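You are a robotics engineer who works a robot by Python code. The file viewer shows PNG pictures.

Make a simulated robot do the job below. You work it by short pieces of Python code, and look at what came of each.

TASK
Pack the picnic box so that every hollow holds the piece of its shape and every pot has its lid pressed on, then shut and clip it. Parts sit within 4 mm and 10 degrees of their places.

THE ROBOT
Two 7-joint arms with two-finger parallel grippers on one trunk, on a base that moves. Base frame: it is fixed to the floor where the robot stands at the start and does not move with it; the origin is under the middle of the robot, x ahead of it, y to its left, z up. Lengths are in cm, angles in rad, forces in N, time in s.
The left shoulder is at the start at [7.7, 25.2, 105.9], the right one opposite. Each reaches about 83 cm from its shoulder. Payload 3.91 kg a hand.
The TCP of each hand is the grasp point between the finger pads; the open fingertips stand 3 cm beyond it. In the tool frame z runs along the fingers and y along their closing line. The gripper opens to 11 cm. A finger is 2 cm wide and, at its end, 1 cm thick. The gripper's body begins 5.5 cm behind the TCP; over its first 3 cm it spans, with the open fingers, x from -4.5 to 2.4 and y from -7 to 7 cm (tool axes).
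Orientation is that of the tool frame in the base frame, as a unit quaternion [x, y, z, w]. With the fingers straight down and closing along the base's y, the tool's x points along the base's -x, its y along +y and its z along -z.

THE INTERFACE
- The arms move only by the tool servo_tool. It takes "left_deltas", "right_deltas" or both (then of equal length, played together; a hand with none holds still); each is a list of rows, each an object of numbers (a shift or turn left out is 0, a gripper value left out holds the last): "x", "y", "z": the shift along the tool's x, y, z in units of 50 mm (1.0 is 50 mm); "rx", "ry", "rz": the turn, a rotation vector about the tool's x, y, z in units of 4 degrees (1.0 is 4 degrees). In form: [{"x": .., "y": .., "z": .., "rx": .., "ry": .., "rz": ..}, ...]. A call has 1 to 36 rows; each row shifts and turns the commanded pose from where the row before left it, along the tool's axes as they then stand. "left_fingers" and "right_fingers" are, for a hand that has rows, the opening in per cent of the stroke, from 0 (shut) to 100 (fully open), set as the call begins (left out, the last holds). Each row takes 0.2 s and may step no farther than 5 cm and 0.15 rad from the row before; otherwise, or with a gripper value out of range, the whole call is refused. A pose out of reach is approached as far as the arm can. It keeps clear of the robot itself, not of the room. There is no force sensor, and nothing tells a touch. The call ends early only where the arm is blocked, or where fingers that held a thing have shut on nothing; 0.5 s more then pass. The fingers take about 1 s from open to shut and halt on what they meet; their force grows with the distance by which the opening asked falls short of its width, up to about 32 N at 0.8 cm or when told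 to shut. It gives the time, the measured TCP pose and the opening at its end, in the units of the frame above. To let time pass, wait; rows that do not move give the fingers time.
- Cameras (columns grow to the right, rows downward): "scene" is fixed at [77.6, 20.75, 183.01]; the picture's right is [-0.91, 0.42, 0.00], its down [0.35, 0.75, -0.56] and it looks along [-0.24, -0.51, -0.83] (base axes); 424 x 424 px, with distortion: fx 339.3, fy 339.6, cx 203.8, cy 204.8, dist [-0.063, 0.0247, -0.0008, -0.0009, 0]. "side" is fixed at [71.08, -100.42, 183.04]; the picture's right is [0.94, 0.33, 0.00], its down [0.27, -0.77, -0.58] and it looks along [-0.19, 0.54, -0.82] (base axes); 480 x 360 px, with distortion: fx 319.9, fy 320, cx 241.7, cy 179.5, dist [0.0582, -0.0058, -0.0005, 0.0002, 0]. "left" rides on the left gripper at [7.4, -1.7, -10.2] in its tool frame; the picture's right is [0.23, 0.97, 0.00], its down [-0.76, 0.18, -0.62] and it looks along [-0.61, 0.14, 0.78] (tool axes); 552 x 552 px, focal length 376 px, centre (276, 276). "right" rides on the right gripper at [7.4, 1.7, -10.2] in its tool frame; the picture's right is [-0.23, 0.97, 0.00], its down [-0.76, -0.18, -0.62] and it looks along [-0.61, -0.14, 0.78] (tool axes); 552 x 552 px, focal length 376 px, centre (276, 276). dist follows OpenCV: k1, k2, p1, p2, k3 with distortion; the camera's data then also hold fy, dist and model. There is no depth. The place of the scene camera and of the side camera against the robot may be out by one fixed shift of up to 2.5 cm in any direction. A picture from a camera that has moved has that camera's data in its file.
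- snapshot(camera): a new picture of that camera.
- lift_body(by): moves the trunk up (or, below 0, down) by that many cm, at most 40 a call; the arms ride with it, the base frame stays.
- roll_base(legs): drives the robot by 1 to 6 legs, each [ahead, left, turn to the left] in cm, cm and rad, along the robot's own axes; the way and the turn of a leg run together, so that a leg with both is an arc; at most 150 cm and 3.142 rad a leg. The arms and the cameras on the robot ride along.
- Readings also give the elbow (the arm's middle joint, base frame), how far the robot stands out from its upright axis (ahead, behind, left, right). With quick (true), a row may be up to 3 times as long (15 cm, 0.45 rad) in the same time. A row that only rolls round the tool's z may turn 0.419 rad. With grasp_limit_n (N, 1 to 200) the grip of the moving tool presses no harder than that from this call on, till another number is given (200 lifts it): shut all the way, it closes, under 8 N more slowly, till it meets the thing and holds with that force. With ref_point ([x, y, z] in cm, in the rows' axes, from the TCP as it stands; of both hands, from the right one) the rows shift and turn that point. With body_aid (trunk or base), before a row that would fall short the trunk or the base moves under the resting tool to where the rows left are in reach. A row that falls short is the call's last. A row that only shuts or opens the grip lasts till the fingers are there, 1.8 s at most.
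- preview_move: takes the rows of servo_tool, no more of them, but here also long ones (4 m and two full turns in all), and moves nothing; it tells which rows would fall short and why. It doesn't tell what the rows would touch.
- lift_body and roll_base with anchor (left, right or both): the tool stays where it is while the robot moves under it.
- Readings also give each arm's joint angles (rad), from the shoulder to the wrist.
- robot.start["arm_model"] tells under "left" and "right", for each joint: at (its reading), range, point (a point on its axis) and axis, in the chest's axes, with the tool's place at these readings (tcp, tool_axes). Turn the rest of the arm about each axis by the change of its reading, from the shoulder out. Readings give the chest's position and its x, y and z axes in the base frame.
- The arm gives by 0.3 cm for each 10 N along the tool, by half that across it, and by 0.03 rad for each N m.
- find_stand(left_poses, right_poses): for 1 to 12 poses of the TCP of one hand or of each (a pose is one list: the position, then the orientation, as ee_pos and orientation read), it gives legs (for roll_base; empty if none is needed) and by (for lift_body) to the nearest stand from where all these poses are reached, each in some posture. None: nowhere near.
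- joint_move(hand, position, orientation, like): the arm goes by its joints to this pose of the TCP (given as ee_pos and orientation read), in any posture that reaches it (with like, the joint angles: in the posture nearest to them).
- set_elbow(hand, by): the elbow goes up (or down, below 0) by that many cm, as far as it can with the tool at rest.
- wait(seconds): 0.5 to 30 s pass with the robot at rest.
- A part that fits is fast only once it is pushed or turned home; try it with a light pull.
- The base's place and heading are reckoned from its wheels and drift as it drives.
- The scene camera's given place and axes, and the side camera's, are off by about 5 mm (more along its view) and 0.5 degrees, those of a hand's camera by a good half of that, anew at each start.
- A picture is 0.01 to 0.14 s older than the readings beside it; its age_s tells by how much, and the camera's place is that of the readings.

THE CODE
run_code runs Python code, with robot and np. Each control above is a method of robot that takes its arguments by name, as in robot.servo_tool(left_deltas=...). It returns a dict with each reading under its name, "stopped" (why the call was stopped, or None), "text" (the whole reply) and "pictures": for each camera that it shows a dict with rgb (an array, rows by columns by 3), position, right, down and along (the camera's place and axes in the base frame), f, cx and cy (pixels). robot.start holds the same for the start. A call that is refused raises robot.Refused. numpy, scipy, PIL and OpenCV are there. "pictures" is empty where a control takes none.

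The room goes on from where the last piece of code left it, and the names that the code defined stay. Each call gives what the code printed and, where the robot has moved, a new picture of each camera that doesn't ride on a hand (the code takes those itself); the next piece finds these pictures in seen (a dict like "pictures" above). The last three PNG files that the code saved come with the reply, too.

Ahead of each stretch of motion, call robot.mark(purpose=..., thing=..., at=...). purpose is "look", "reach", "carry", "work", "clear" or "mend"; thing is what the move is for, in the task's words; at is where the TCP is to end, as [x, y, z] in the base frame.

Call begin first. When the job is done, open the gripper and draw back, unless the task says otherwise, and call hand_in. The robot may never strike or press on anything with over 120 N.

Request:
begin()

```text
The code runs in /workdir/runs/start0.
time: 0.0
left_ee_pos: [42.86, -5.36, 111.87]
left_orientation: [0.0, 1.0, 0.001, 0.0]
left_grip_width: 11.02
left_joint angles: [2.443, -0.01, -1.157, 1.403, 1.833, -2.011, 1.538]
left_elbow: [38.87, 22.15, 117.21]
right_ee_pos: [31.94, -37.05, 121.13]
right_orientation: [-0.001, 1.0, 0.0, 0.0]
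right_grip_width: 10.99
right_joint angles: [0.641, 2.168, 0.641, 1.843, -0.73, 1.963, -2.51]
right_elbow: [8.51, -51.78, 126.21]
trunk travel left (down, up): [-32.2, 19.3]
robot x, y, heading: [-0.17, -0.01, 0.002]
stands out: [48.2, 31.2, 31.6, 59.8]
chest position: [6.06, -0.11, 106.9]
chest axes: [[0.844, 0.0, -0.5364], [0.0, 1.0, 0.0], [0.5364, 0.0, 0.844]]
at 0 s; pictures: scene, side
```

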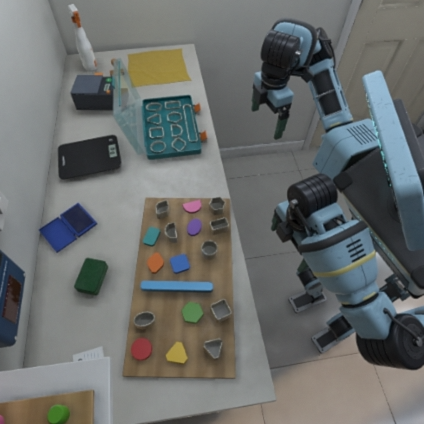

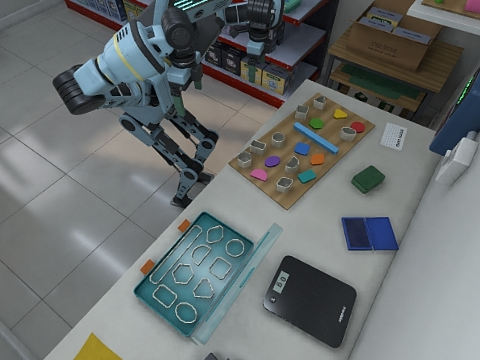

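```python
from PIL import Image
import cv2, json
st=robot.start
print({k:v for k,v in st.items() if k not in('pictures','text')})
P=st['pictures']
for k,p in P.items():
    print(k,{a:b for a,b in p.items() if a!='rgb'})
def crop(p,box,s,name):
    im=Image.fromarray(p['rgb']).crop(box)
    im=im.resize((int(im.width*s),int(im.height*s)),Image.BICUBIC); im.save(name)
crop(P['scene'],(110,185,250,390),5,'a.png')
crop(P['scene'],(100,50,220,170),8,'b.png')
crop(P['side'],(120,200,300,355),6,'c.png')
```

```text
{'stopped': None, 'time': 0.0, 'left_ee_pos': [42.86, -5.36, 111.87], 'left_orientation': [0.0, 1.0, 0.001, 0.0], 'left_grip_width': 11.02, 'left_joint angles': [2.443, -0.01, -1.157, 1.403, 1.833, -2.011, 1.538], 'left_elbow': [38.87, 22.15, 117.21], 'right_ee_pos': [31.94, -37.05, 121.13], 'right_orientation': [-0.001, 1.0, 0.0, 0.0], 'right_grip_width': 10.99, 'right_joint angles': [0.641, 2.168, 0.641, 1.843, -0.73, 1.963, -2.51], 'right_elbow': [8.51, -51.78, 126.21], 'trunk travel left (down, up)': [-32.2, 19.3], 'robot x, y, heading': [-0.17, -0.01, 0.002], 'stands out': [48.2, 31.2, 31.6, 59.8], 'chest position': [6.06, -0.11, 106.9], 'chest axes': [[0.844, 0.0, -0.5364], [0.0, 1.0, 0.0], [0.5364, 0.0, 0.844]], 'arm_model': {'left': {'at': [2.44294, -0.011, -1.15698, 1.40307, 1.83172, -2.0101, 1.53781], 'range': [[-1.15192, 2.96706], [-0.40143, 2.56563], [-2.56563, 2.56563], [0.03491, 2.51327], [-2.86234, 2.86234], [-2.00713, 2.00713], [-3.00197, 3.00197]], 'point': [[2.0, 18.2, 0.0], [2.0, 25.2, 0.0], [8.42, 25.09, 7.64], [22.46, 22.08, 26.23], [22.53, 13.62, 32.06], [18.3, -5.28, 39.9], [21.25, -5.28, 35.26]], 'axis': [[0.0, -1.0, 0.0], [-0.7657, 0.0, 0.6432], [-0.6432, 0.0111, -0.7656], [0.6982, -0.4021, -0.5923], [0.2026, 0.9045, -0.3752], [-0.8435, -0.0334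, -0.536], [-0.5363, 0.0001, 0.844]], 'slides': [False, False, False, False, False, False, False], 'tcp': [28.49, -5.28, 23.86], 'tool_axes': [[-0.844, -0.0004, -0.5363], [-0.0003, 1.0, -0.0003], [0.5363, -0.0001, -0.844]]}, 'right': {'at': [0.64141, 2.16718, 0.64123, 1.84289, -0.72972, 1.96384, -2.50996], 'range': [[-1.15192, 2.96706], [-0.40143, 2.56563], [-2.56563, 2.56563], [0.03491, 2.51327], [-2.86234, 2.86234], [-2.00713, 2.00713], [-3.00197, 3.00197]], 'point': [[2.0, -18.2, 0.0], [2.0, -25.2, 0.0], [-1.36, -33.46, 4.49], [-8.15, -51.73, 17.61], [-4.67, -48.48, 26.72], [4.17, -37.07, 41.82], [7.12, -37.07, 37.17]], 'axis': [[0.0, -1.0, 0.0], [-0.8013, 0.0, -0.5983], [-0.3361, -0.8273, 0.4501], [-0.876, 0.4501, 0.1733], [0.4236, 0.546, 0.7228], [-0.4992, 0.8065, -0.3168], [0.536, 0.0002, -0.8442]], 'slides': [False, False, False, False, False, False, False], 'tcp': [14.36, -37.07, 25.78], 'tool_axes': [[-0.8442, -0.0009, -0.536], [-0.0009, 1.0, -0.0003], [0.536, 0.0002, -0.8442]]}}}
scene {'position': array([ 77.6 ,  20.75, 183.01]), 'right': array([-0.9071,  0.4209,  0.    ]), 'down': array([ 0.3488,  0.7516, -0.5599]), 'along': array([-0.2357, -0.5079, -0.8286]), 'f': 339.3, 'cx': 203.8, 'cy': 204.8, 'fy': 339.6, 'dist': array([-0.063 ,  0.0247, -0.0008, -0.0009,  0.    ]), 'model': 'radial', 'age_s': 0.039}
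right {'position': array([ 24.65, -35.4 , 131.25]), 'right': array([0.2264, 0.9741, 0.    ]), 'down': array([ 0.7627, -0.1773,  0.622 ]), 'along': array([ 0.6058, -0.1408, -0.783 ]), 'f': 376.5, 'cx': 276.0, 'cy': 276.0, 'age_s': 0.05}
left {'position': array([ 35.44,  -7.03, 122.19]), 'right': array([-0.2271,  0.9738, -0.001 ]), 'down': array([0.762 , 0.1784, 0.6227]), 'along': array([ 0.6065,  0.1407, -0.7825]), 'f': 376.5, 'cx': 276.0, 'cy': 276.0, 'age_s': 0.028}
side {'position': array([  71.08, -100.42,  183.04]), 'right': array([0.9439, 0.3303, 0.    ]), 'down': array([ 0.2701, -0.7719, -0.5755]), 'along': array([-0.1901,  0.5432, -0.8178]), 'f': 319.9, 'cx': 241.7, 'cy': 179.5, 'fy': 320.0, 'dist': array([ 0.0582, -0.0058, -0.0005,  0.0002,  0.    ]), 'model': 'radial', 'age_s': 0.028}
at 0 s; pictures: a.png, b.png, c.png
```

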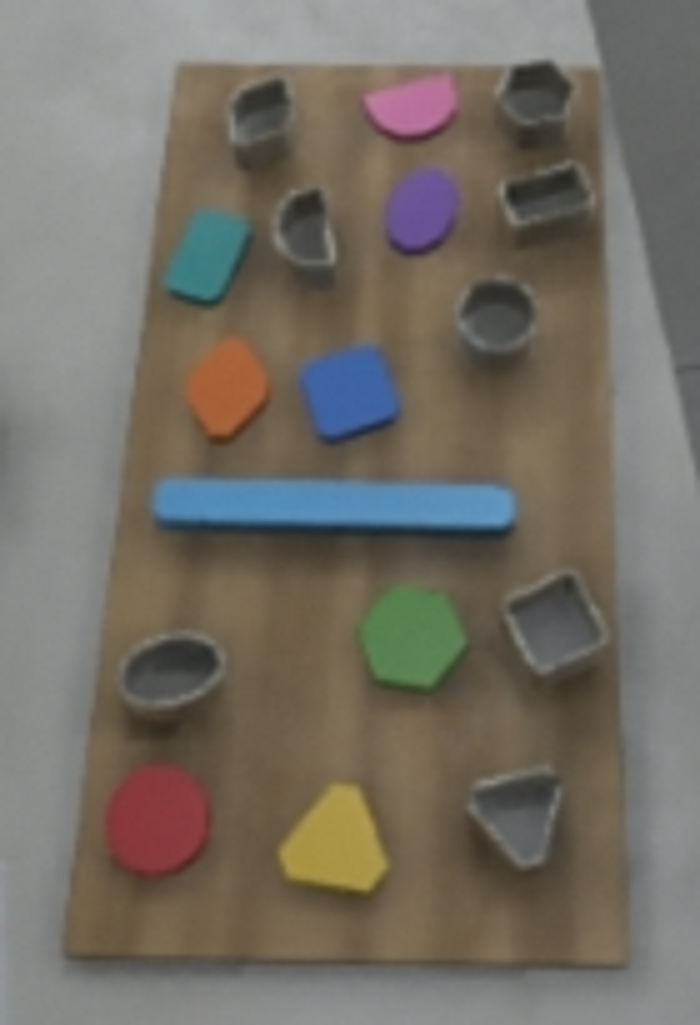

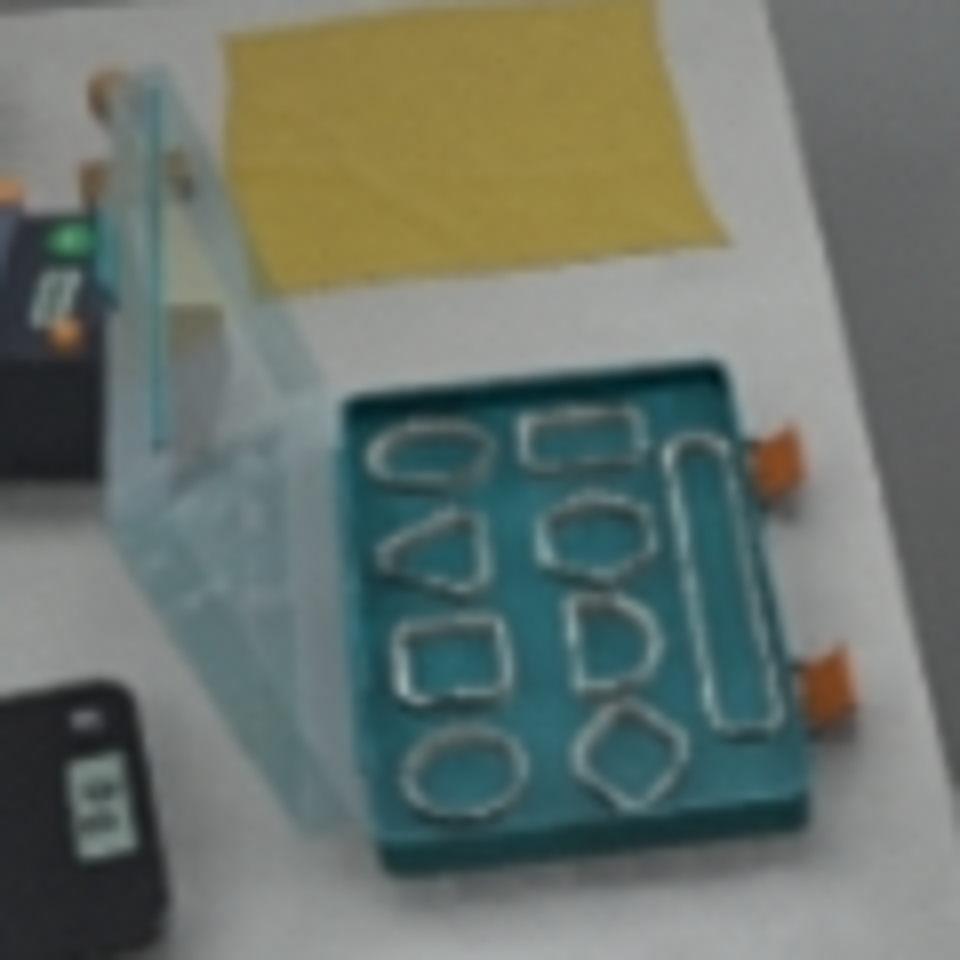

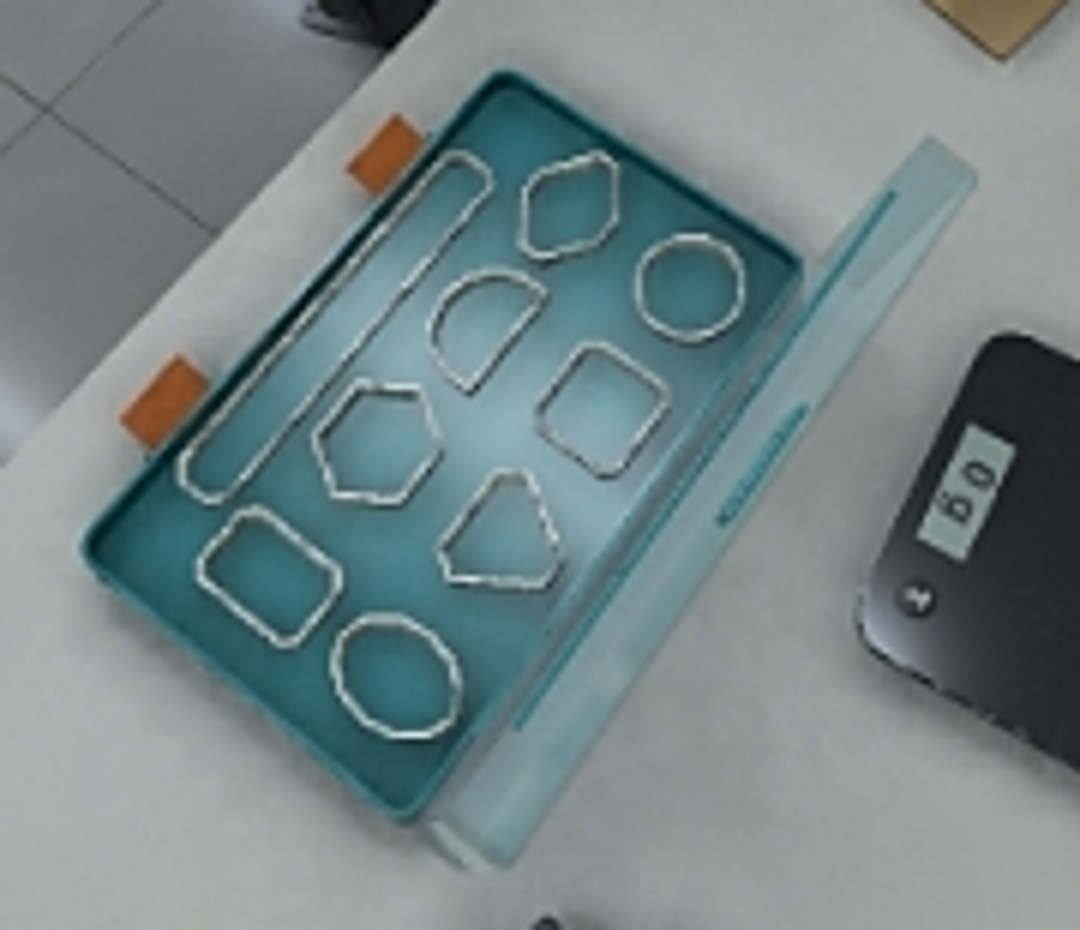

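```python
crop(P['side'],(220,70,385,215),6,'c.png')
crop(P['left'],(0,0,552,552),2,'a.png')
crop(P['right'],(0,0,552,552),2,'b.png')
print(robot.start['text'])
print([a for a in dir(robot) if not a.startswith('_')])
```

```text
time: 0.0
left_ee_pos: [42.86, -5.36, 111.87]
left_orientation: [0.0, 1.0, 0.001, 0.0]
left_grip_width: 11.02
left_joint angles: [2.443, -0.01, -1.157, 1.403, 1.833, -2.011, 1.538]
left_elbow: [38.87, 22.15, 117.21]
right_ee_pos: [31.94, -37.05, 121.13]
right_orientation: [-0.001, 1.0, 0.0, 0.0]
right_grip_width: 10.99
right_joint angles: [0.641, 2.168, 0.641, 1.843, -0.73, 1.963, -2.51]
right_elbow: [8.51, -51.78, 126.21]
trunk travel left (down, up): [-32.2, 19.3]
robot x, y, heading: [-0.17, -0.01, 0.002]
stands out: [48.2, 31.2, 31.6, 59.8]
chest position: [6.06, -0.11, 106.9]
chest axes: [[0.844, 0.0, -0.5364], [0.0, 1.0, 0.0], [0.5364, 0.0, 0.844]]
['Refused', 'start']
at 0 s; pictures: c.png, a.png, b.png
```

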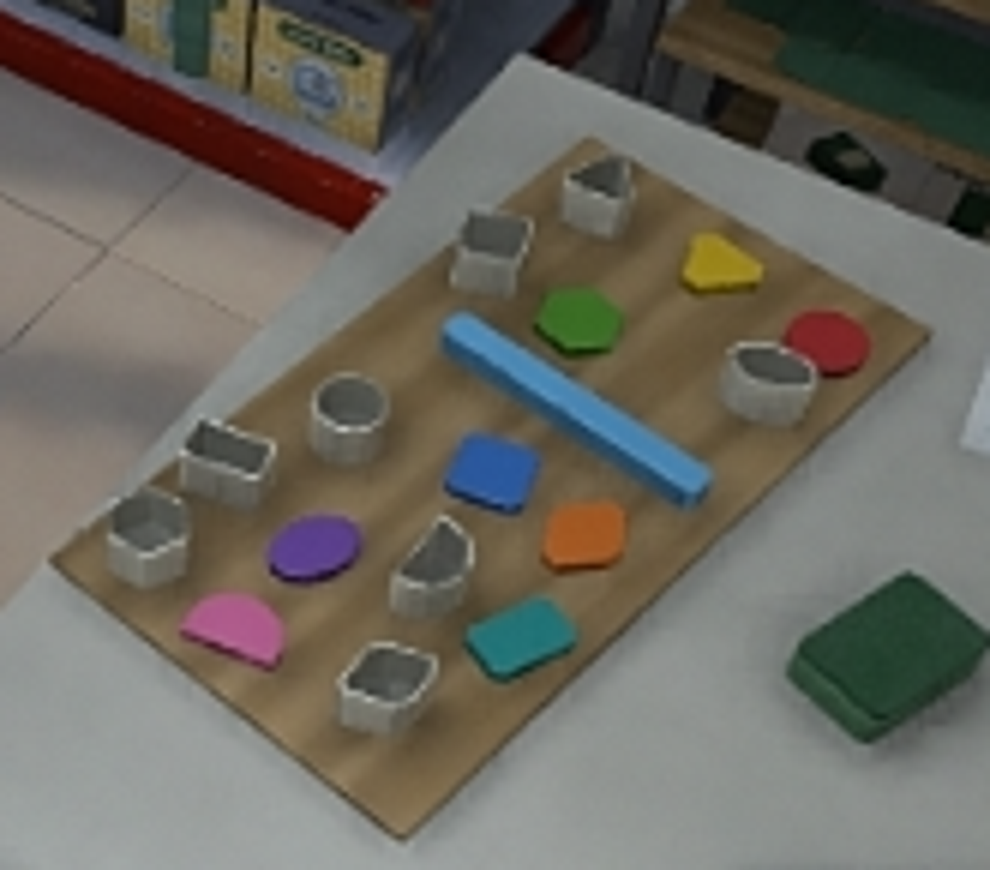

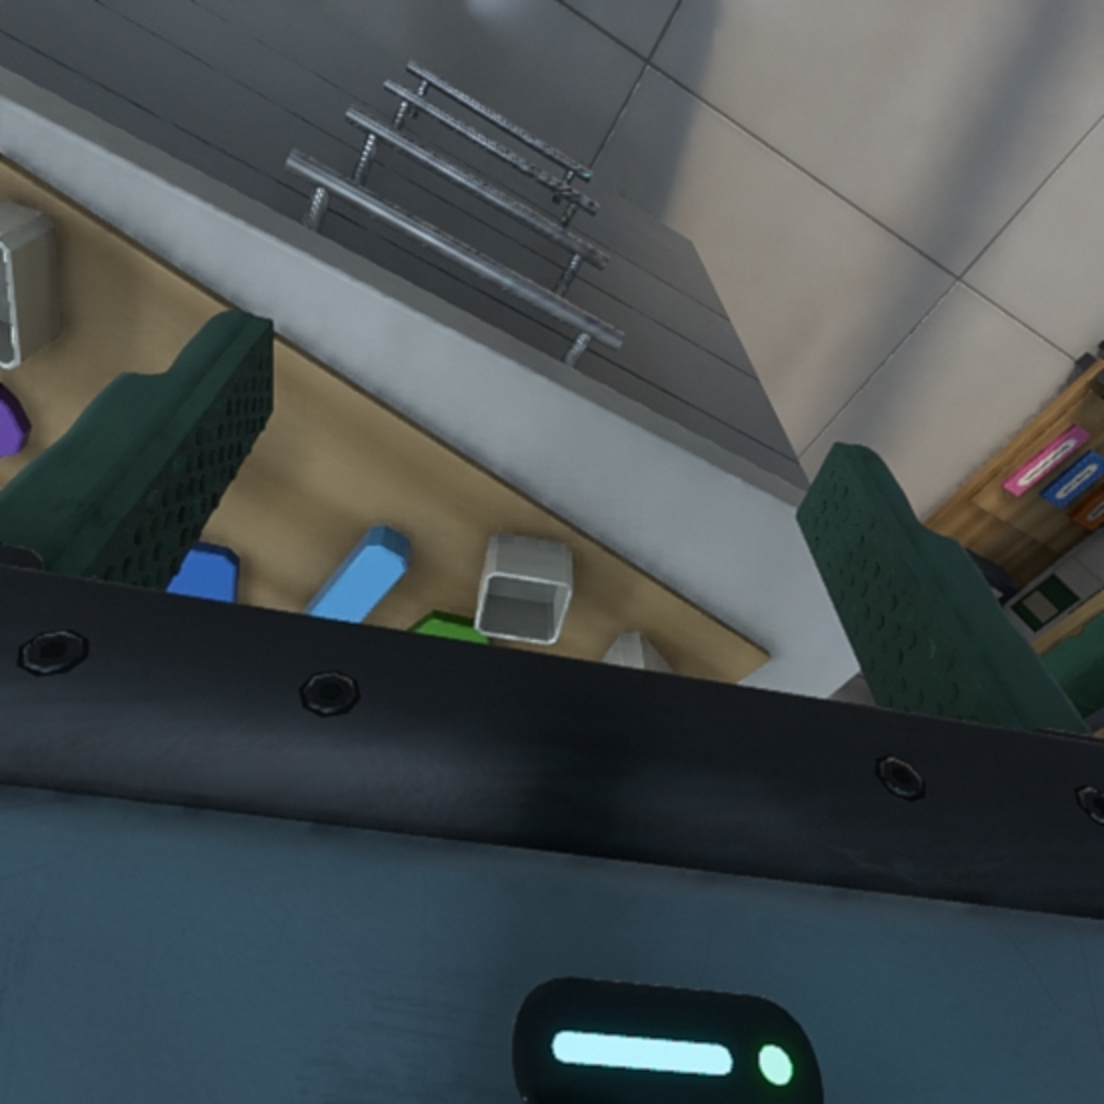

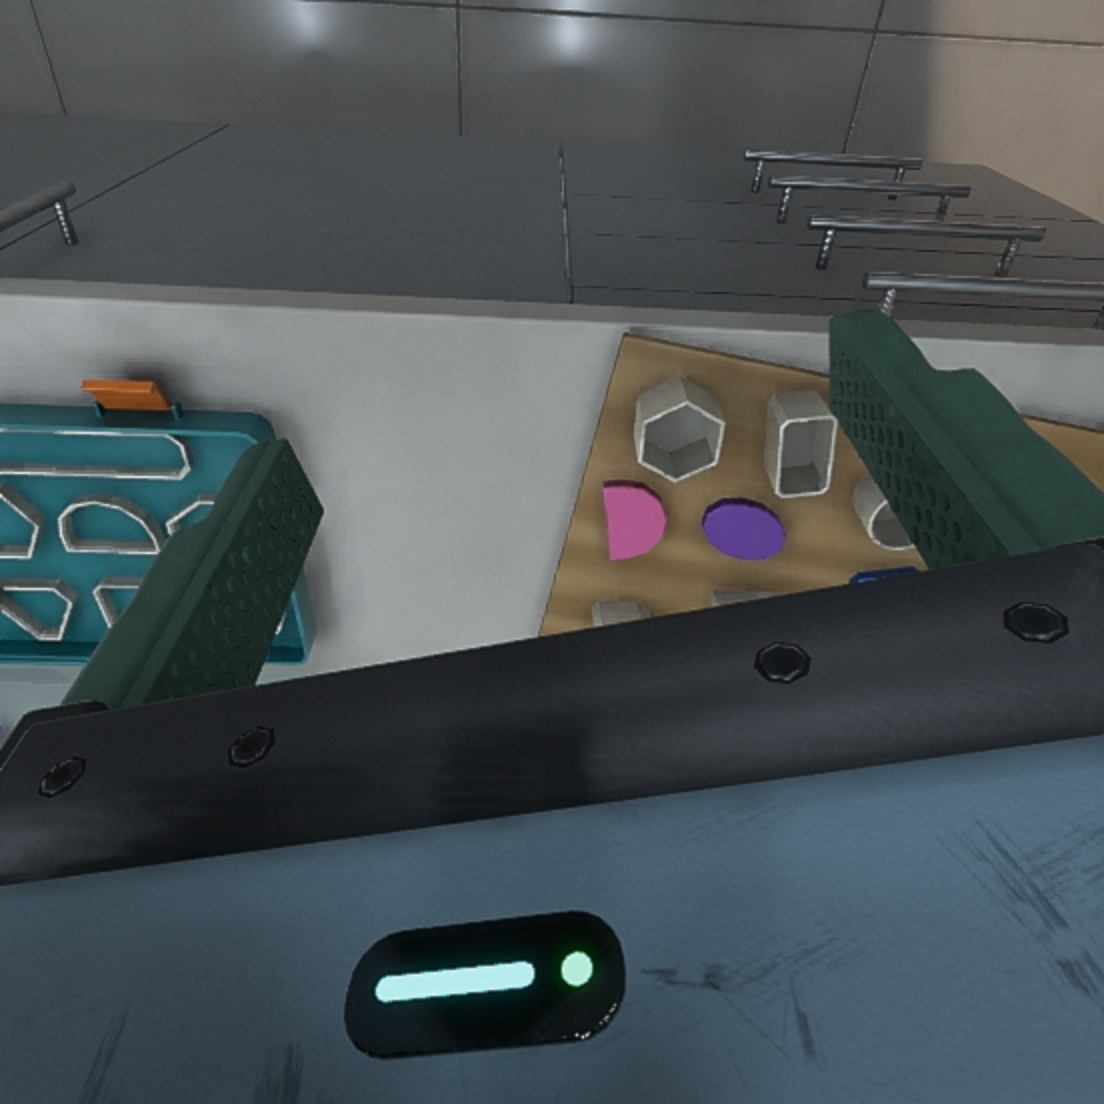

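```python
from scipy.spatial.transform import Rotation as Rot
from scipy.optimize import least_squares
np.set_printoptions(precision=3,suppress=True,linewidth=150)
def camR(p):
    M=np.array([p['right'],p['down'],p['along']],float)
    U,_,Vt=np.linalg.svd(M); return U@Vt
def proj(p,X):
    X=np.atleast_2d(X).astype(float)
    c=(X-p['position'])@camR(p).T
    x=c[:,0]/c[:,2]; y=c[:,1]/c[:,2]
    if 'dist' in p:
        k1,k2,p1,p2,k3=p['dist']; r2=x*x+y*y; d=1+k1*r2+k2*r2*r2+k3*r2**3
        x,y=x*d+2*p1*x*y+p2*(r2+2*x*x), y*d+p1*(r2+2*y*y)+2*p2*x*y
    return np.c_[p['f']*x+p['cx'],p.get('fy',p['f'])*y+p['cy']]
def ray(p,uv):
    uv=np.atleast_2d(uv).astype(float)
    K=np.array([[p['f'],0,p['cx']],[0,p.get('fy',p['f']),p['cy']],[0,0,1]])
    n=cv2.undistortPoints(uv.reshape(-1,1,2),K,np.array(p.get('dist',np.zeros(5)),float)).reshape(-1,2)
    d=np.c_[n,np.ones(len(n))]@camR(p)
    return d/np.linalg.norm(d,axis=1)[:,None]
def onz(p,uv,z):
    d=ray(p,uv); t=(z-p['position'][2])/d[:,2]
    return p['position']+d*t[:,None]
def tri(obs):
    A=np.zeros((3,3));b=np.zeros(3)
    for p,uv in obs:
        d=ray(p,uv)[0];M=np.eye(3)-np.outer(d,d);A+=M;b+=M@p['position']
    X=np.linalg.solve(A,b)
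    return X,[ (proj(p,X)[0]-uv).round(1) for p,uv in obs]
S,D,L,R=P['scene'],P['side'],P['left'],P['right']
print(tri([(S,(229.6,199)),(D,(228.3,163.3))]), tri([(S,(229.6,199)),(D,(228.3,163.3)),(R,(312,167.5))]))
print(tri([(S,(145.6,197.8)),(D,(287,209.7))]))
print(tri([(S,(123.2,376)),(D,(375.3,125.3))]))
print(tri([(S,(235.4,378)),(D,(318.3,92.8))]),tri([(S,(235.4,378)),(D,(318.3,92.8)),(L,(385,328.5))]))
# box corners
for a,b in [((722,362),(85,545)),((343,400),(403,820)),((383,845),(803,262)),((808,800),(503,70))]:
    print(tri([(S,(100+a[0]/8,50+a[1]/8)),(D,(120+b[0]/6,200+b[1]/6))]))
# pot rim centres
for a,b in [((535,90),(150,515)),((545,190),(228,445)),((497,310),(350,400)),((555,620),(495,232))]:
    print(tri([(S,(110+a[0]/5,185+a[1]/5)),(D,(220+b[0]/6,70+b[1]/6))]))
```

```text
(array([ 42.712, -34.122,  91.052]), [array([ 0., -0.]), array([0., 0.])]) (array([ 42.372, -34.579,  90.614]), [array([ 0.2, -0.6]), array([-1.3,  1.4]), array([6.7, 2.9])])
(array([ 67.818, -46.06 ,  91.374]), [array([ 0.1, -0. ]), array([0.1, 0. ])])
(array([90.831,  2.401, 91.32 ]), [array([ 0.5, -0.2]), array([0.4, 0.1])])
(array([65.901, 14.363, 91.219]), [array([ 0.5, -0.3]), array([0.3, 0.1])]) (array([65.725, 14.253, 90.4  ]), [array([ 0.7, -0.6]), array([-0.5,  1.7]), array([4. , 5.1])])
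(array([ 34.603, -85.554,  93.449]), [array([-0.5,  0.3]), array([-0.8, -0.4])])
(array([ 53.107, -91.104,  93.405]), [array([-0.3,  0.2]), array([-0.5, -0.3])])
(array([ 61.308, -61.761,  93.179]), [array([-0.3,  0.1]), array([-0.3, -0.1])])
(array([ 42.839, -56.503,  92.903]), [array([ 0.1, -0. ]), array([0.1, 0. ])])
(array([ 48.463, -31.998,  95.137]), [array([ 0.3, -0.1]), array([0.2, 0.1])])
(array([ 51.127, -25.211,  95.078]), [array([ 0.2, -0.1]), array([0.2, 0.1])])
(array([ 57.156, -19.171,  95.003]), [array([ 0.4, -0.2]), array([0.3, 0.1])])
(array([62.146, -1.595, 94.958]), [array([ 0.4, -0.2]), array([0.3, 0.1])])
at 0 s; pictures: none, as the robot has not moved
```

```python
crop(S,(200,0,424,424),3,'a.png')
crop(D,(30,0,330,260),4,'b.png')
# averaged fixed pictures to beat the grain
def avgshot(cam,n=12):
    acc=None
    for i in range(n):
        p=robot.snapshot(camera=cam)['pictures'][cam]
        acc=p['rgb'].astype(float) if acc is None else acc+p['rgb']
    p=dict(p); p['f32']=(acc/n).astype(np.float32); p['rgb']=np.clip(acc/n+.5,0,255).astype(np.uint8); return p
import time
t=time.time()
S0=avgshot('scene');D0=avgshot('side');L0=avgshot('left',4);R0=avgshot('right',4)
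print(time.time()-t)
crop(S0,(100,50,220,170),8,'c.png')
r=robot.snapshot(camera='right');print(r['text'], r.keys())
```

```text
10.347222566604614
taken dict_keys(['stopped', 'text', 'taken', 'pictures'])
at 0 s; pictures: a.png, b.png, c.png
```

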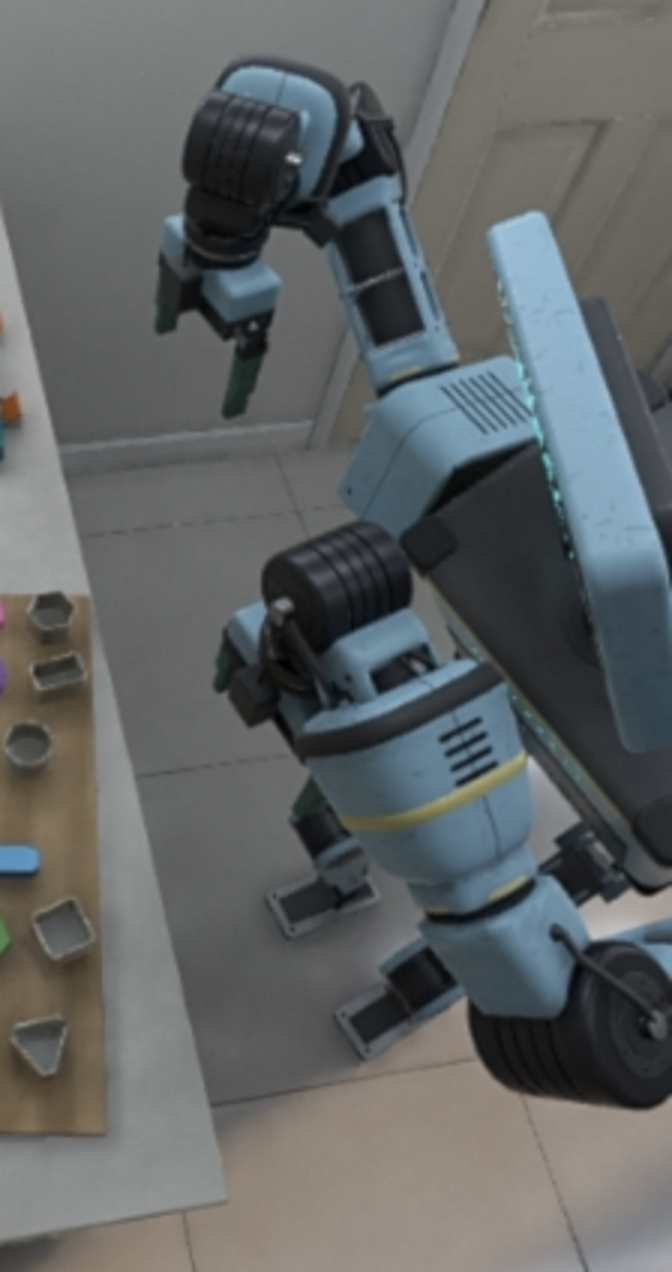

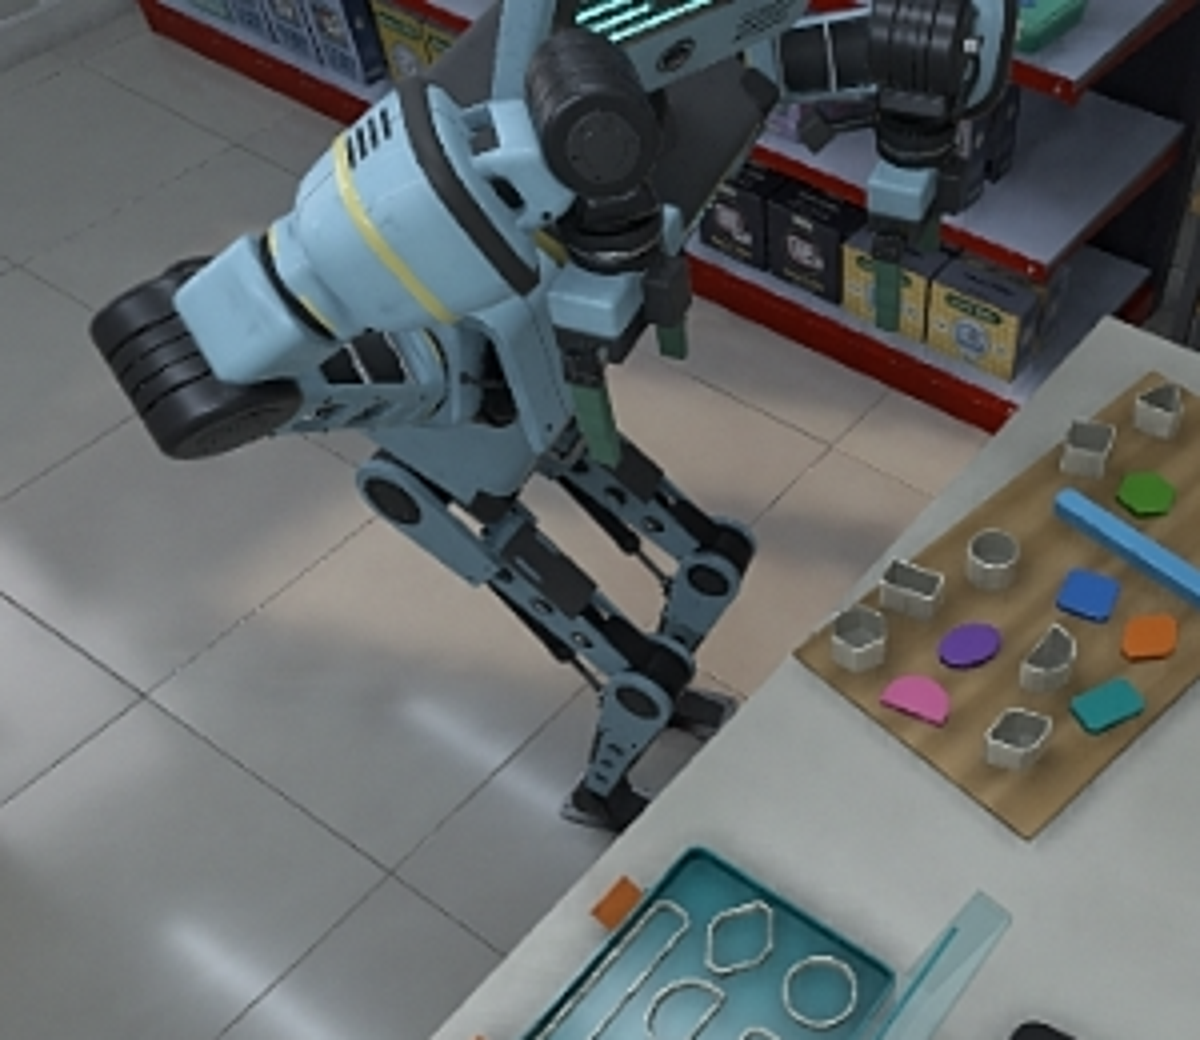

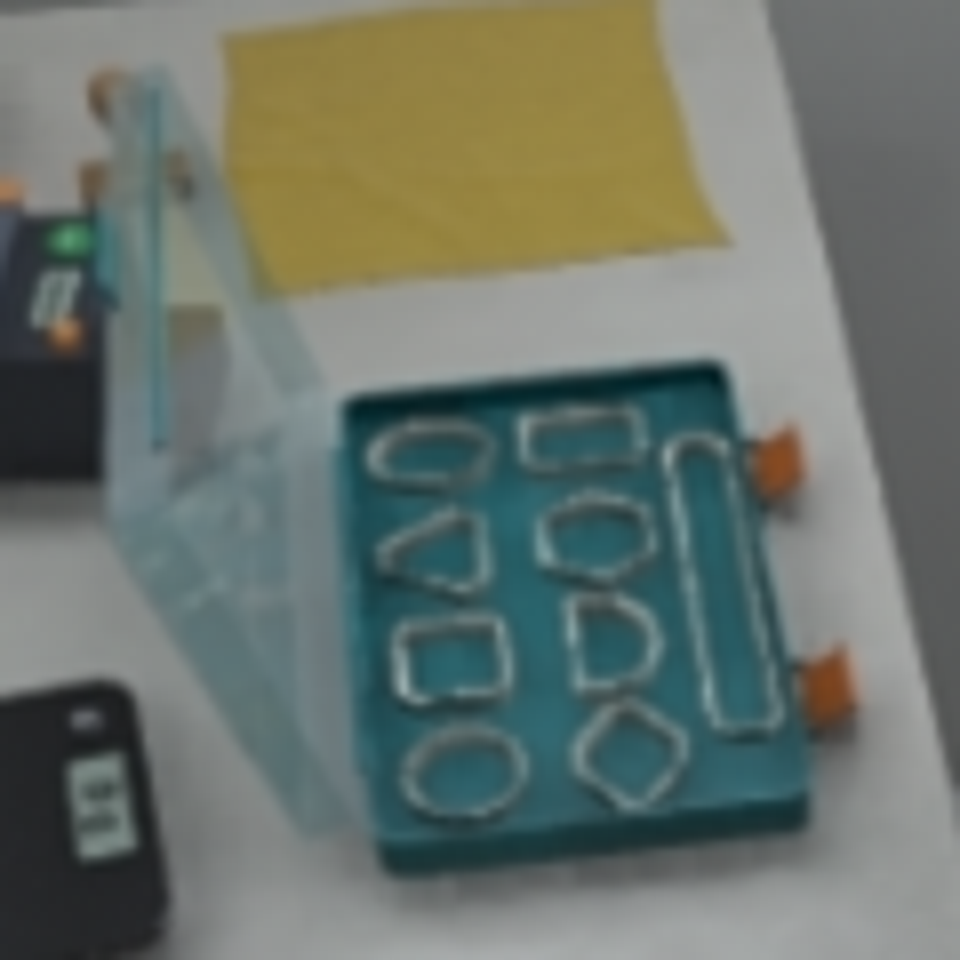

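```python
def sa(a): return (110+a[0]/5,185+a[1]/5)
def da(b): return (220+b[0]/6,70+b[1]/6)
def sb(a): return (100+a[0]/8,50+a[1]/8)
def db(b): return (120+b[0]/6,200+b[1]/6)
def h(a): return (a[0]/2,a[1]/2)
feat=[
 {'S':sa((598,70)),'D':da((50,560)),'R':h((624,335))},
 {'S':sa((178,64)),'D':da((402,838))},
 {'S':sa((66,955)),'D':da((932,332))},
 {'S':sa((627,965)),'D':da((590,137)),'L':h((770,657))},
 {'S':sa((535,90)),'D':da((150,515)),'R':h((679,440))},
 {'S':sa((545,190)),'D':da((228,445)),'R':h((806,456))},
 {'S':sa((555,620)),'D':da((495,232)),'L':h((523,607))},
 {'S':sa((422,207)),'D':da((315,545)),'R':h((744,531))},
 {'S':sa((410,103)),'D':da((235,626)),'R':h((633,522))},
 {'S':sb((612,645)),'D':db((483,327)),'R':h((111,527))},
 {'S':sb((383,845)),'D':db((803,262)),'R':h((306,661))},
 {'S':sb((722,362)),'D':db((85,545))},{'S':sb((343,400)),'D':db((403,820))},
]
def adj(p,d):
    q=dict(p); q['position']=p['position']+d[:3]; M=camR(p)@Rot.from_rotvec(d[3:6]).as_matrix().T
    q['right'],q['down'],q['along']=M; return q
def cams(x):
    return {'S':adj(S0,x[3:9]+np.r_[x[:3],0,0,0]),'D':adj(D0,x[9:15]+np.r_[x[:3],0,0,0]),'L':adj(L0,x[15:21]),'R':adj(R0,x[21:27])}
def res(x):
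    C=cams(x);r=[]
    for i,f in enumerate(feat):
        for k,uv in f.items(): r+=list((proj(C[k],x[27+3*i:30+3*i])[0]-uv)/0.5)
    sg=np.r_[[1.5]*3,[.4]*3,[.006]*3,[.4]*3,[.006]*3,[.2]*3,[.004]*3,[.2]*3,[.004]*3]
    return np.r_[r,x[:27]/sg]
C=cams(np.zeros(27))
x0=np.r_[np.zeros(27),np.concatenate([tri([(C[k],uv) for k,uv in f.items()])[0] for f in feat])]
s=least_squares(res,x0);print(s.cost,s.x[:27]);print(s.x[27:].reshape(-1,3))
C=cams(s.x); Sx,Dx=C['S'],C['D']; fixadj={'scene':s.x[3:9]+np.r_[s.x[:3],0,0,0],'side':s.x[9:15]+np.r_[s.x[:3],0,0,0]}
def ortho(p,z,x0,x1,y0,y1,s,grid=5):
    # picture: up = +x, left = +y
    xs=x1-(np.arange(int((x1-x0)*s))+.5)/s; ys=y1-(np.arange(int((y1-y0)*s))+.5)/s
    Y,X=np.meshgrid(ys,xs); uv=proj(p,np.c_[X.ravel(),Y.ravel(),np.full(X.size,z)]).astype(np.float32)-.5
    im=cv2.remap(p['rgb'],uv[:,0].reshape(X.shape),uv[:,1].reshape(X.shape),cv2.INTER_CUBIC)
    im=np.ascontiguousarray(im)
    if grid:
        ov=im.copy()
        for x in np.arange(np.ceil(x0/grid)*grid,x1,grid):
            v=int((x1-x)*s); cv2.line(ov,(0,v),(im.shape[1],v),(255,255,0),1); cv2.putText(im,'%g'%x,(2,v-2),0,.45,(255,0,0),1);cv2.putText(ov,'%g'%x,(2,v-2),0,.45,(255,0,0),1)
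        for y in np.arange(np.ceil(y0/grid)*grid,y1,grid):
            u=int((y1-y)*s); cv2.line(ov,(u,0),(u,im.shape[0]),(255,255,0),1); cv2.putText(im,'%g'%y,(u+2,12),0,.45,(255,0,0),1);cv2.putText(ov,'%g'%y,(u+2,12),0,.45,(255,0,0),1)
        im=cv2.addWeighted(im,.75,ov,.25,0)
    return im
def save(im,n): Image.fromarray(im).save(n)
save(ortho(Dx,90,10,110,-110,30,8,10),'a.png')
save(ortho(Sx,90,10,110,-110,30,8,10),'b.png')
print('feet',onz(Sx,[(200+266/3,898/3),(200+290/3,938/3),(200+333/3,1013/3),(200+362/3,1060/3),(200+382/3,897/3)],2))
print('edge',onz(Sx,[(200+228/3,1200/3),(200+90/3,580/3),(200+2/3,215/3)],90))
for uv,y in [((30+640/4,700/4),-16),((30+690/4,670/4),-11),((30+755/4,545/4),11),((30+395/4,495/4),-18)]:
    d=ray(Dx,uv)[0]; print(Dx['position']+d*(y-Dx['position'][1])/d[1])
print('handle',tri([(C['L'],h((290,160))),(C['R'],h((866,282)))]),tri([(C['L'],h((349,115))),(C['R'],h((809,222)))]),tri([(C['L'],h((606,261))),(C['R'],h((1044,234)))]),tri([(C['L'],h((386,86))),(C['R'],h((771,182)))]),tri([(C['L'],h((408,66))),(C['R'],h((745,155)))]))
```

```text
13.424197919127058 [-0.838 -0.747 -1.208 -0.119  0.022  0.035  0.    -0.001  0.007  0.059 -0.076 -0.121 -0.002 -0.003  0.    -0.029 -0.009 -0.104 -0.002  0.002  0.
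  0.044  0.023  0.125  0.002 -0.    -0.005]
[[ 42.326 -35.219  89.775]
 [ 67.373 -47.003  89.922]
 [ 90.297   1.695  89.636]
 [ 65.234  13.572  89.841]
 [ 47.777 -33.214  93.4  ]
 [ 50.497 -26.174  93.484]
 [ 61.491  -2.545  93.337]
 [ 57.276 -29.74   90.857]
 [ 54.744 -36.928  90.931]
 [ 46.984 -70.788  91.022]
 [ 60.955 -62.879  92.055]
 [ 34.412 -86.584  92.221]
 [ 52.828 -92.096  92.108]]
feet [[ 10.196 -15.09    2.   ]
 [ 10.192  -7.072   2.   ]
 [ 10.49    7.009   2.   ]
 [ 10.35   15.494   2.   ]
 [ -9.128  -6.24    2.   ]]
edge [[  58.612   21.985   90.   ]
 [  41.151  -36.971   90.   ]
 [  22.451 -102.549   90.   ]]
[ 11.657 -16.     43.158]
[ 17.014 -11.     45.902]
[17.69  11.    47.895]
[-13.714 -18.     74.421]
handle (array([ 46.638, -18.367,  79.489]), [array([-0.6,  1.7]), array([ 0.2, -1.4])]) (array([ 46.648, -18.392,  65.049]), [array([-0.3,  0.6]), array([ 0.1, -0.6])]) (array([51.875,  0.64 , 65.524]), [array([-0.8,  1.4]), array([ 0.5, -1.5])]) (array([ 46.611, -18.371,  51.17 ]), [array([-0.2,  0.5]), array([ 0.1, -0.5])]) (array([ 46.453, -18.454,  39.124]), [array([-0.2,  0.6]), array([ 0.1, -0.5])])
at 0 s; pictures: a.png, b.png
```

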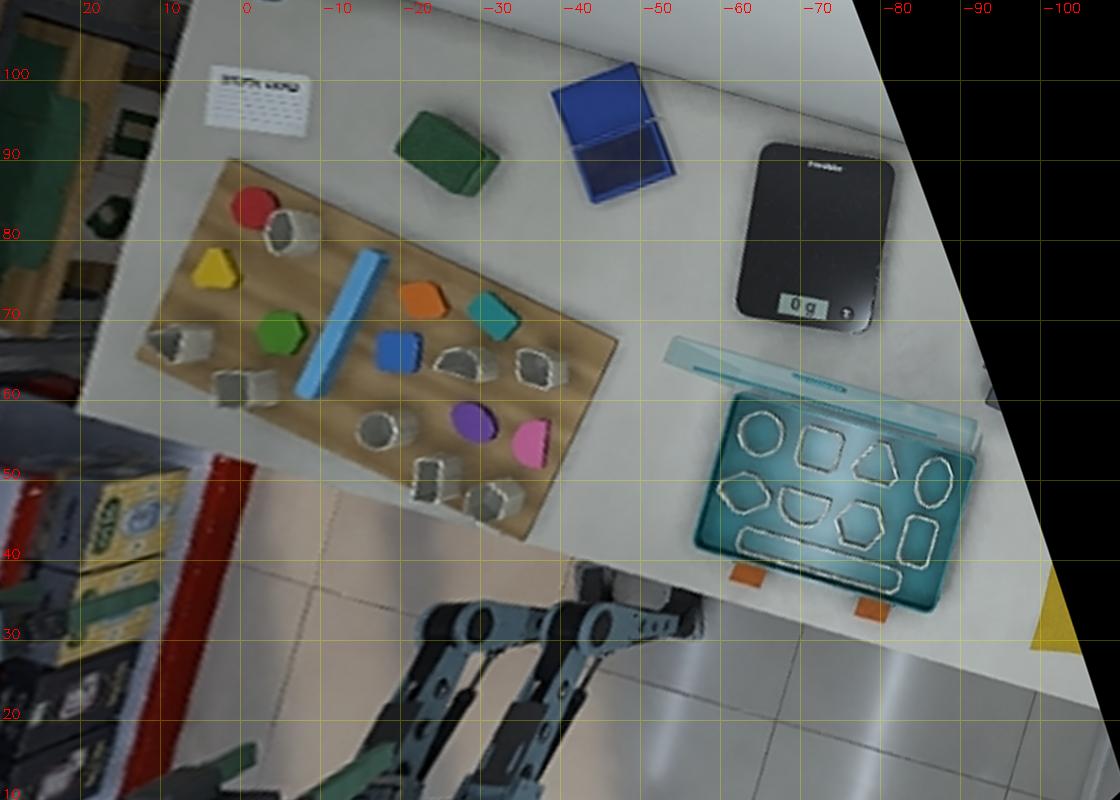

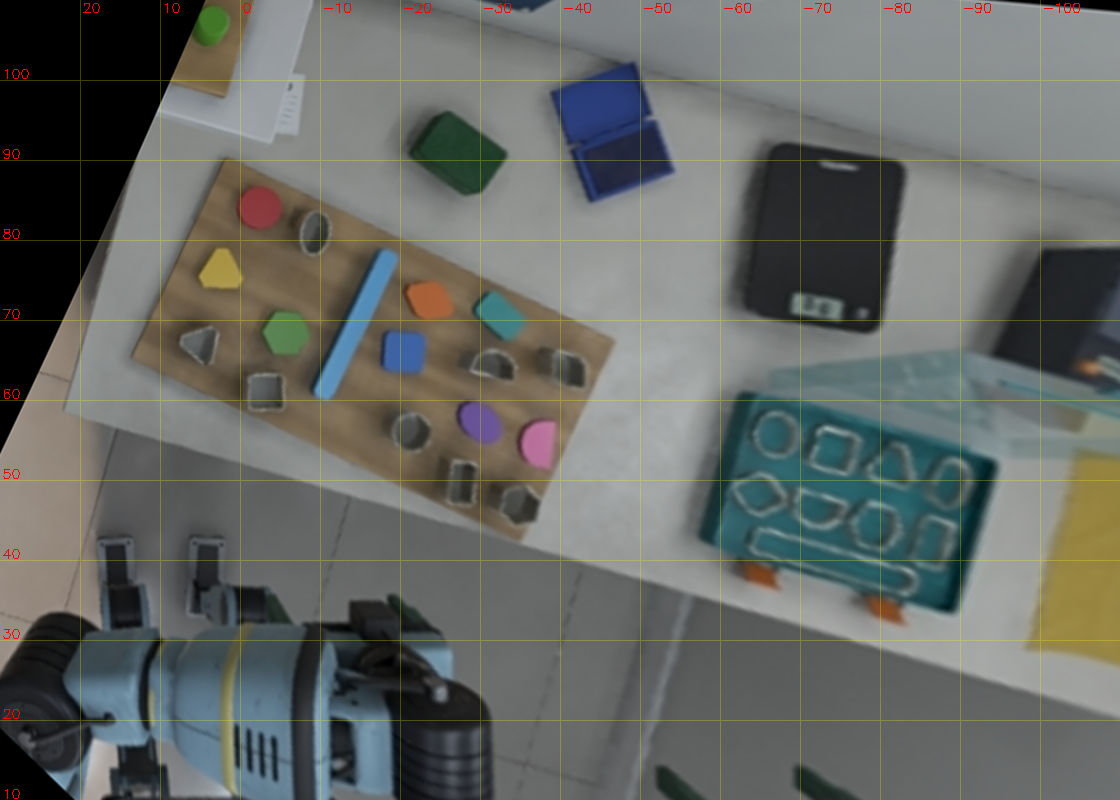

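```python
n_=np.array([np.cos(-.279),np.sin(-.279),0]);t_=np.array([-n_[1],n_[0],0])
def uvz(X): X=np.asarray(X); return np.stack([X@n_,X@t_,X[...,2]],-1)
def xyz(u,v,z): return u*n_+v*t_+np.array([0,0,z])
for nm,a,b in [('strip R',(157,90),(517,728)),('strip L',(161,445),(893,192)),('tab R',(108,205),(722,522)),('tab L',(110,305),(805,408)),('top outer L',(105,515),(978,178)),('top rim L',(165,500),(932,137)),('clipL',(847,647),(347,168)),('clipL2',(858,700),(397,113)),('clipR',(795,425),(120,418)),('clipR2',(805,470),(180,353)),('boxBL',(383,845),(803,262)),('boxFL',(808,800),(503,70)),('boxFR',(722,362),(85,545)),('boxBR',(343,400),(403,820))]:
    X,e=tri([(Sx,sb(a)),(Dx,db(b))]);print(nm,X,uvz(X),e)
crop(R0,(0,170,180,350),6,'a.png')
crop(D0,(120,200,300,355),6,'b.png')
crop(R0,(290,180,450,300),7,'c.png')
```

```text
strip R [ 59.07  -90.426 112.289] [ 81.688 -70.662 112.289] [array([-0.2,  0.1]), array([-0.4, -0.2])]
strip L [ 65.506 -67.475 112.164] [ 81.555 -46.826 112.164] [array([-0.,  0.]), array([-0., -0.])]
tab R [ 63.418 -82.06  113.064] [ 83.564 -61.422 113.064] [array([-0.2,  0.1]), array([-0.2, -0.1])]
tab L [ 64.917 -76.89  112.095] [ 83.582 -56.038 112.095] [array([ 0.1, -0. ]), array([0.1, 0. ])]
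top outer L [ 68.507 -65.38  111.412] [ 83.863 -43.985 111.412] [array([ 0., -0.]), array([0., 0.])]
top rim L [ 66.268 -64.527 111.987] [ 81.476 -43.782 111.987] [array([-0.1,  0. ]), array([-0.1, -0. ])]
clipL [ 37.01  -65.539  91.706] [ 53.628 -52.813  91.706] [array([-0.3,  0.1]), array([-0.3, -0.2])]
clipL2 [ 38.147 -61.909  91.974] [ 53.721 -49.009  91.974] [array([-0.3,  0.2]), array([-0.4, -0.2])]
clipR [ 32.794 -80.887  91.915] [ 53.802 -68.728  91.915] [array([-0.1,  0.1]), array([-0.2, -0.1])]
clipR2 [ 33.944 -77.225  92.208] [ 53.899 -64.891  92.208] [array([-0.3,  0.2]), array([-0.4, -0.2])]
boxBL [ 60.919 -62.748  91.779] [ 75.844 -43.544  91.779] [array([-0.,  0.]), array([-0.1, -0. ])]
boxFL [ 42.448 -57.556  91.56 ] [ 56.657 -43.64   91.56 ] [array([ 0.2, -0.1]), array([0.2, 0.1])]
boxFR [ 34.374 -86.584  92.229] [ 56.89  -73.77   92.229] [array([-0.2,  0.1]), array([-0.3, -0.2])]
boxBR [ 52.843 -92.097  92.104] [ 76.163 -73.983  92.104] [array([ 0.1, -0. ]), array([0.1, 0.1])]
at 0 s; pictures: a.png, b.png, c.png
```

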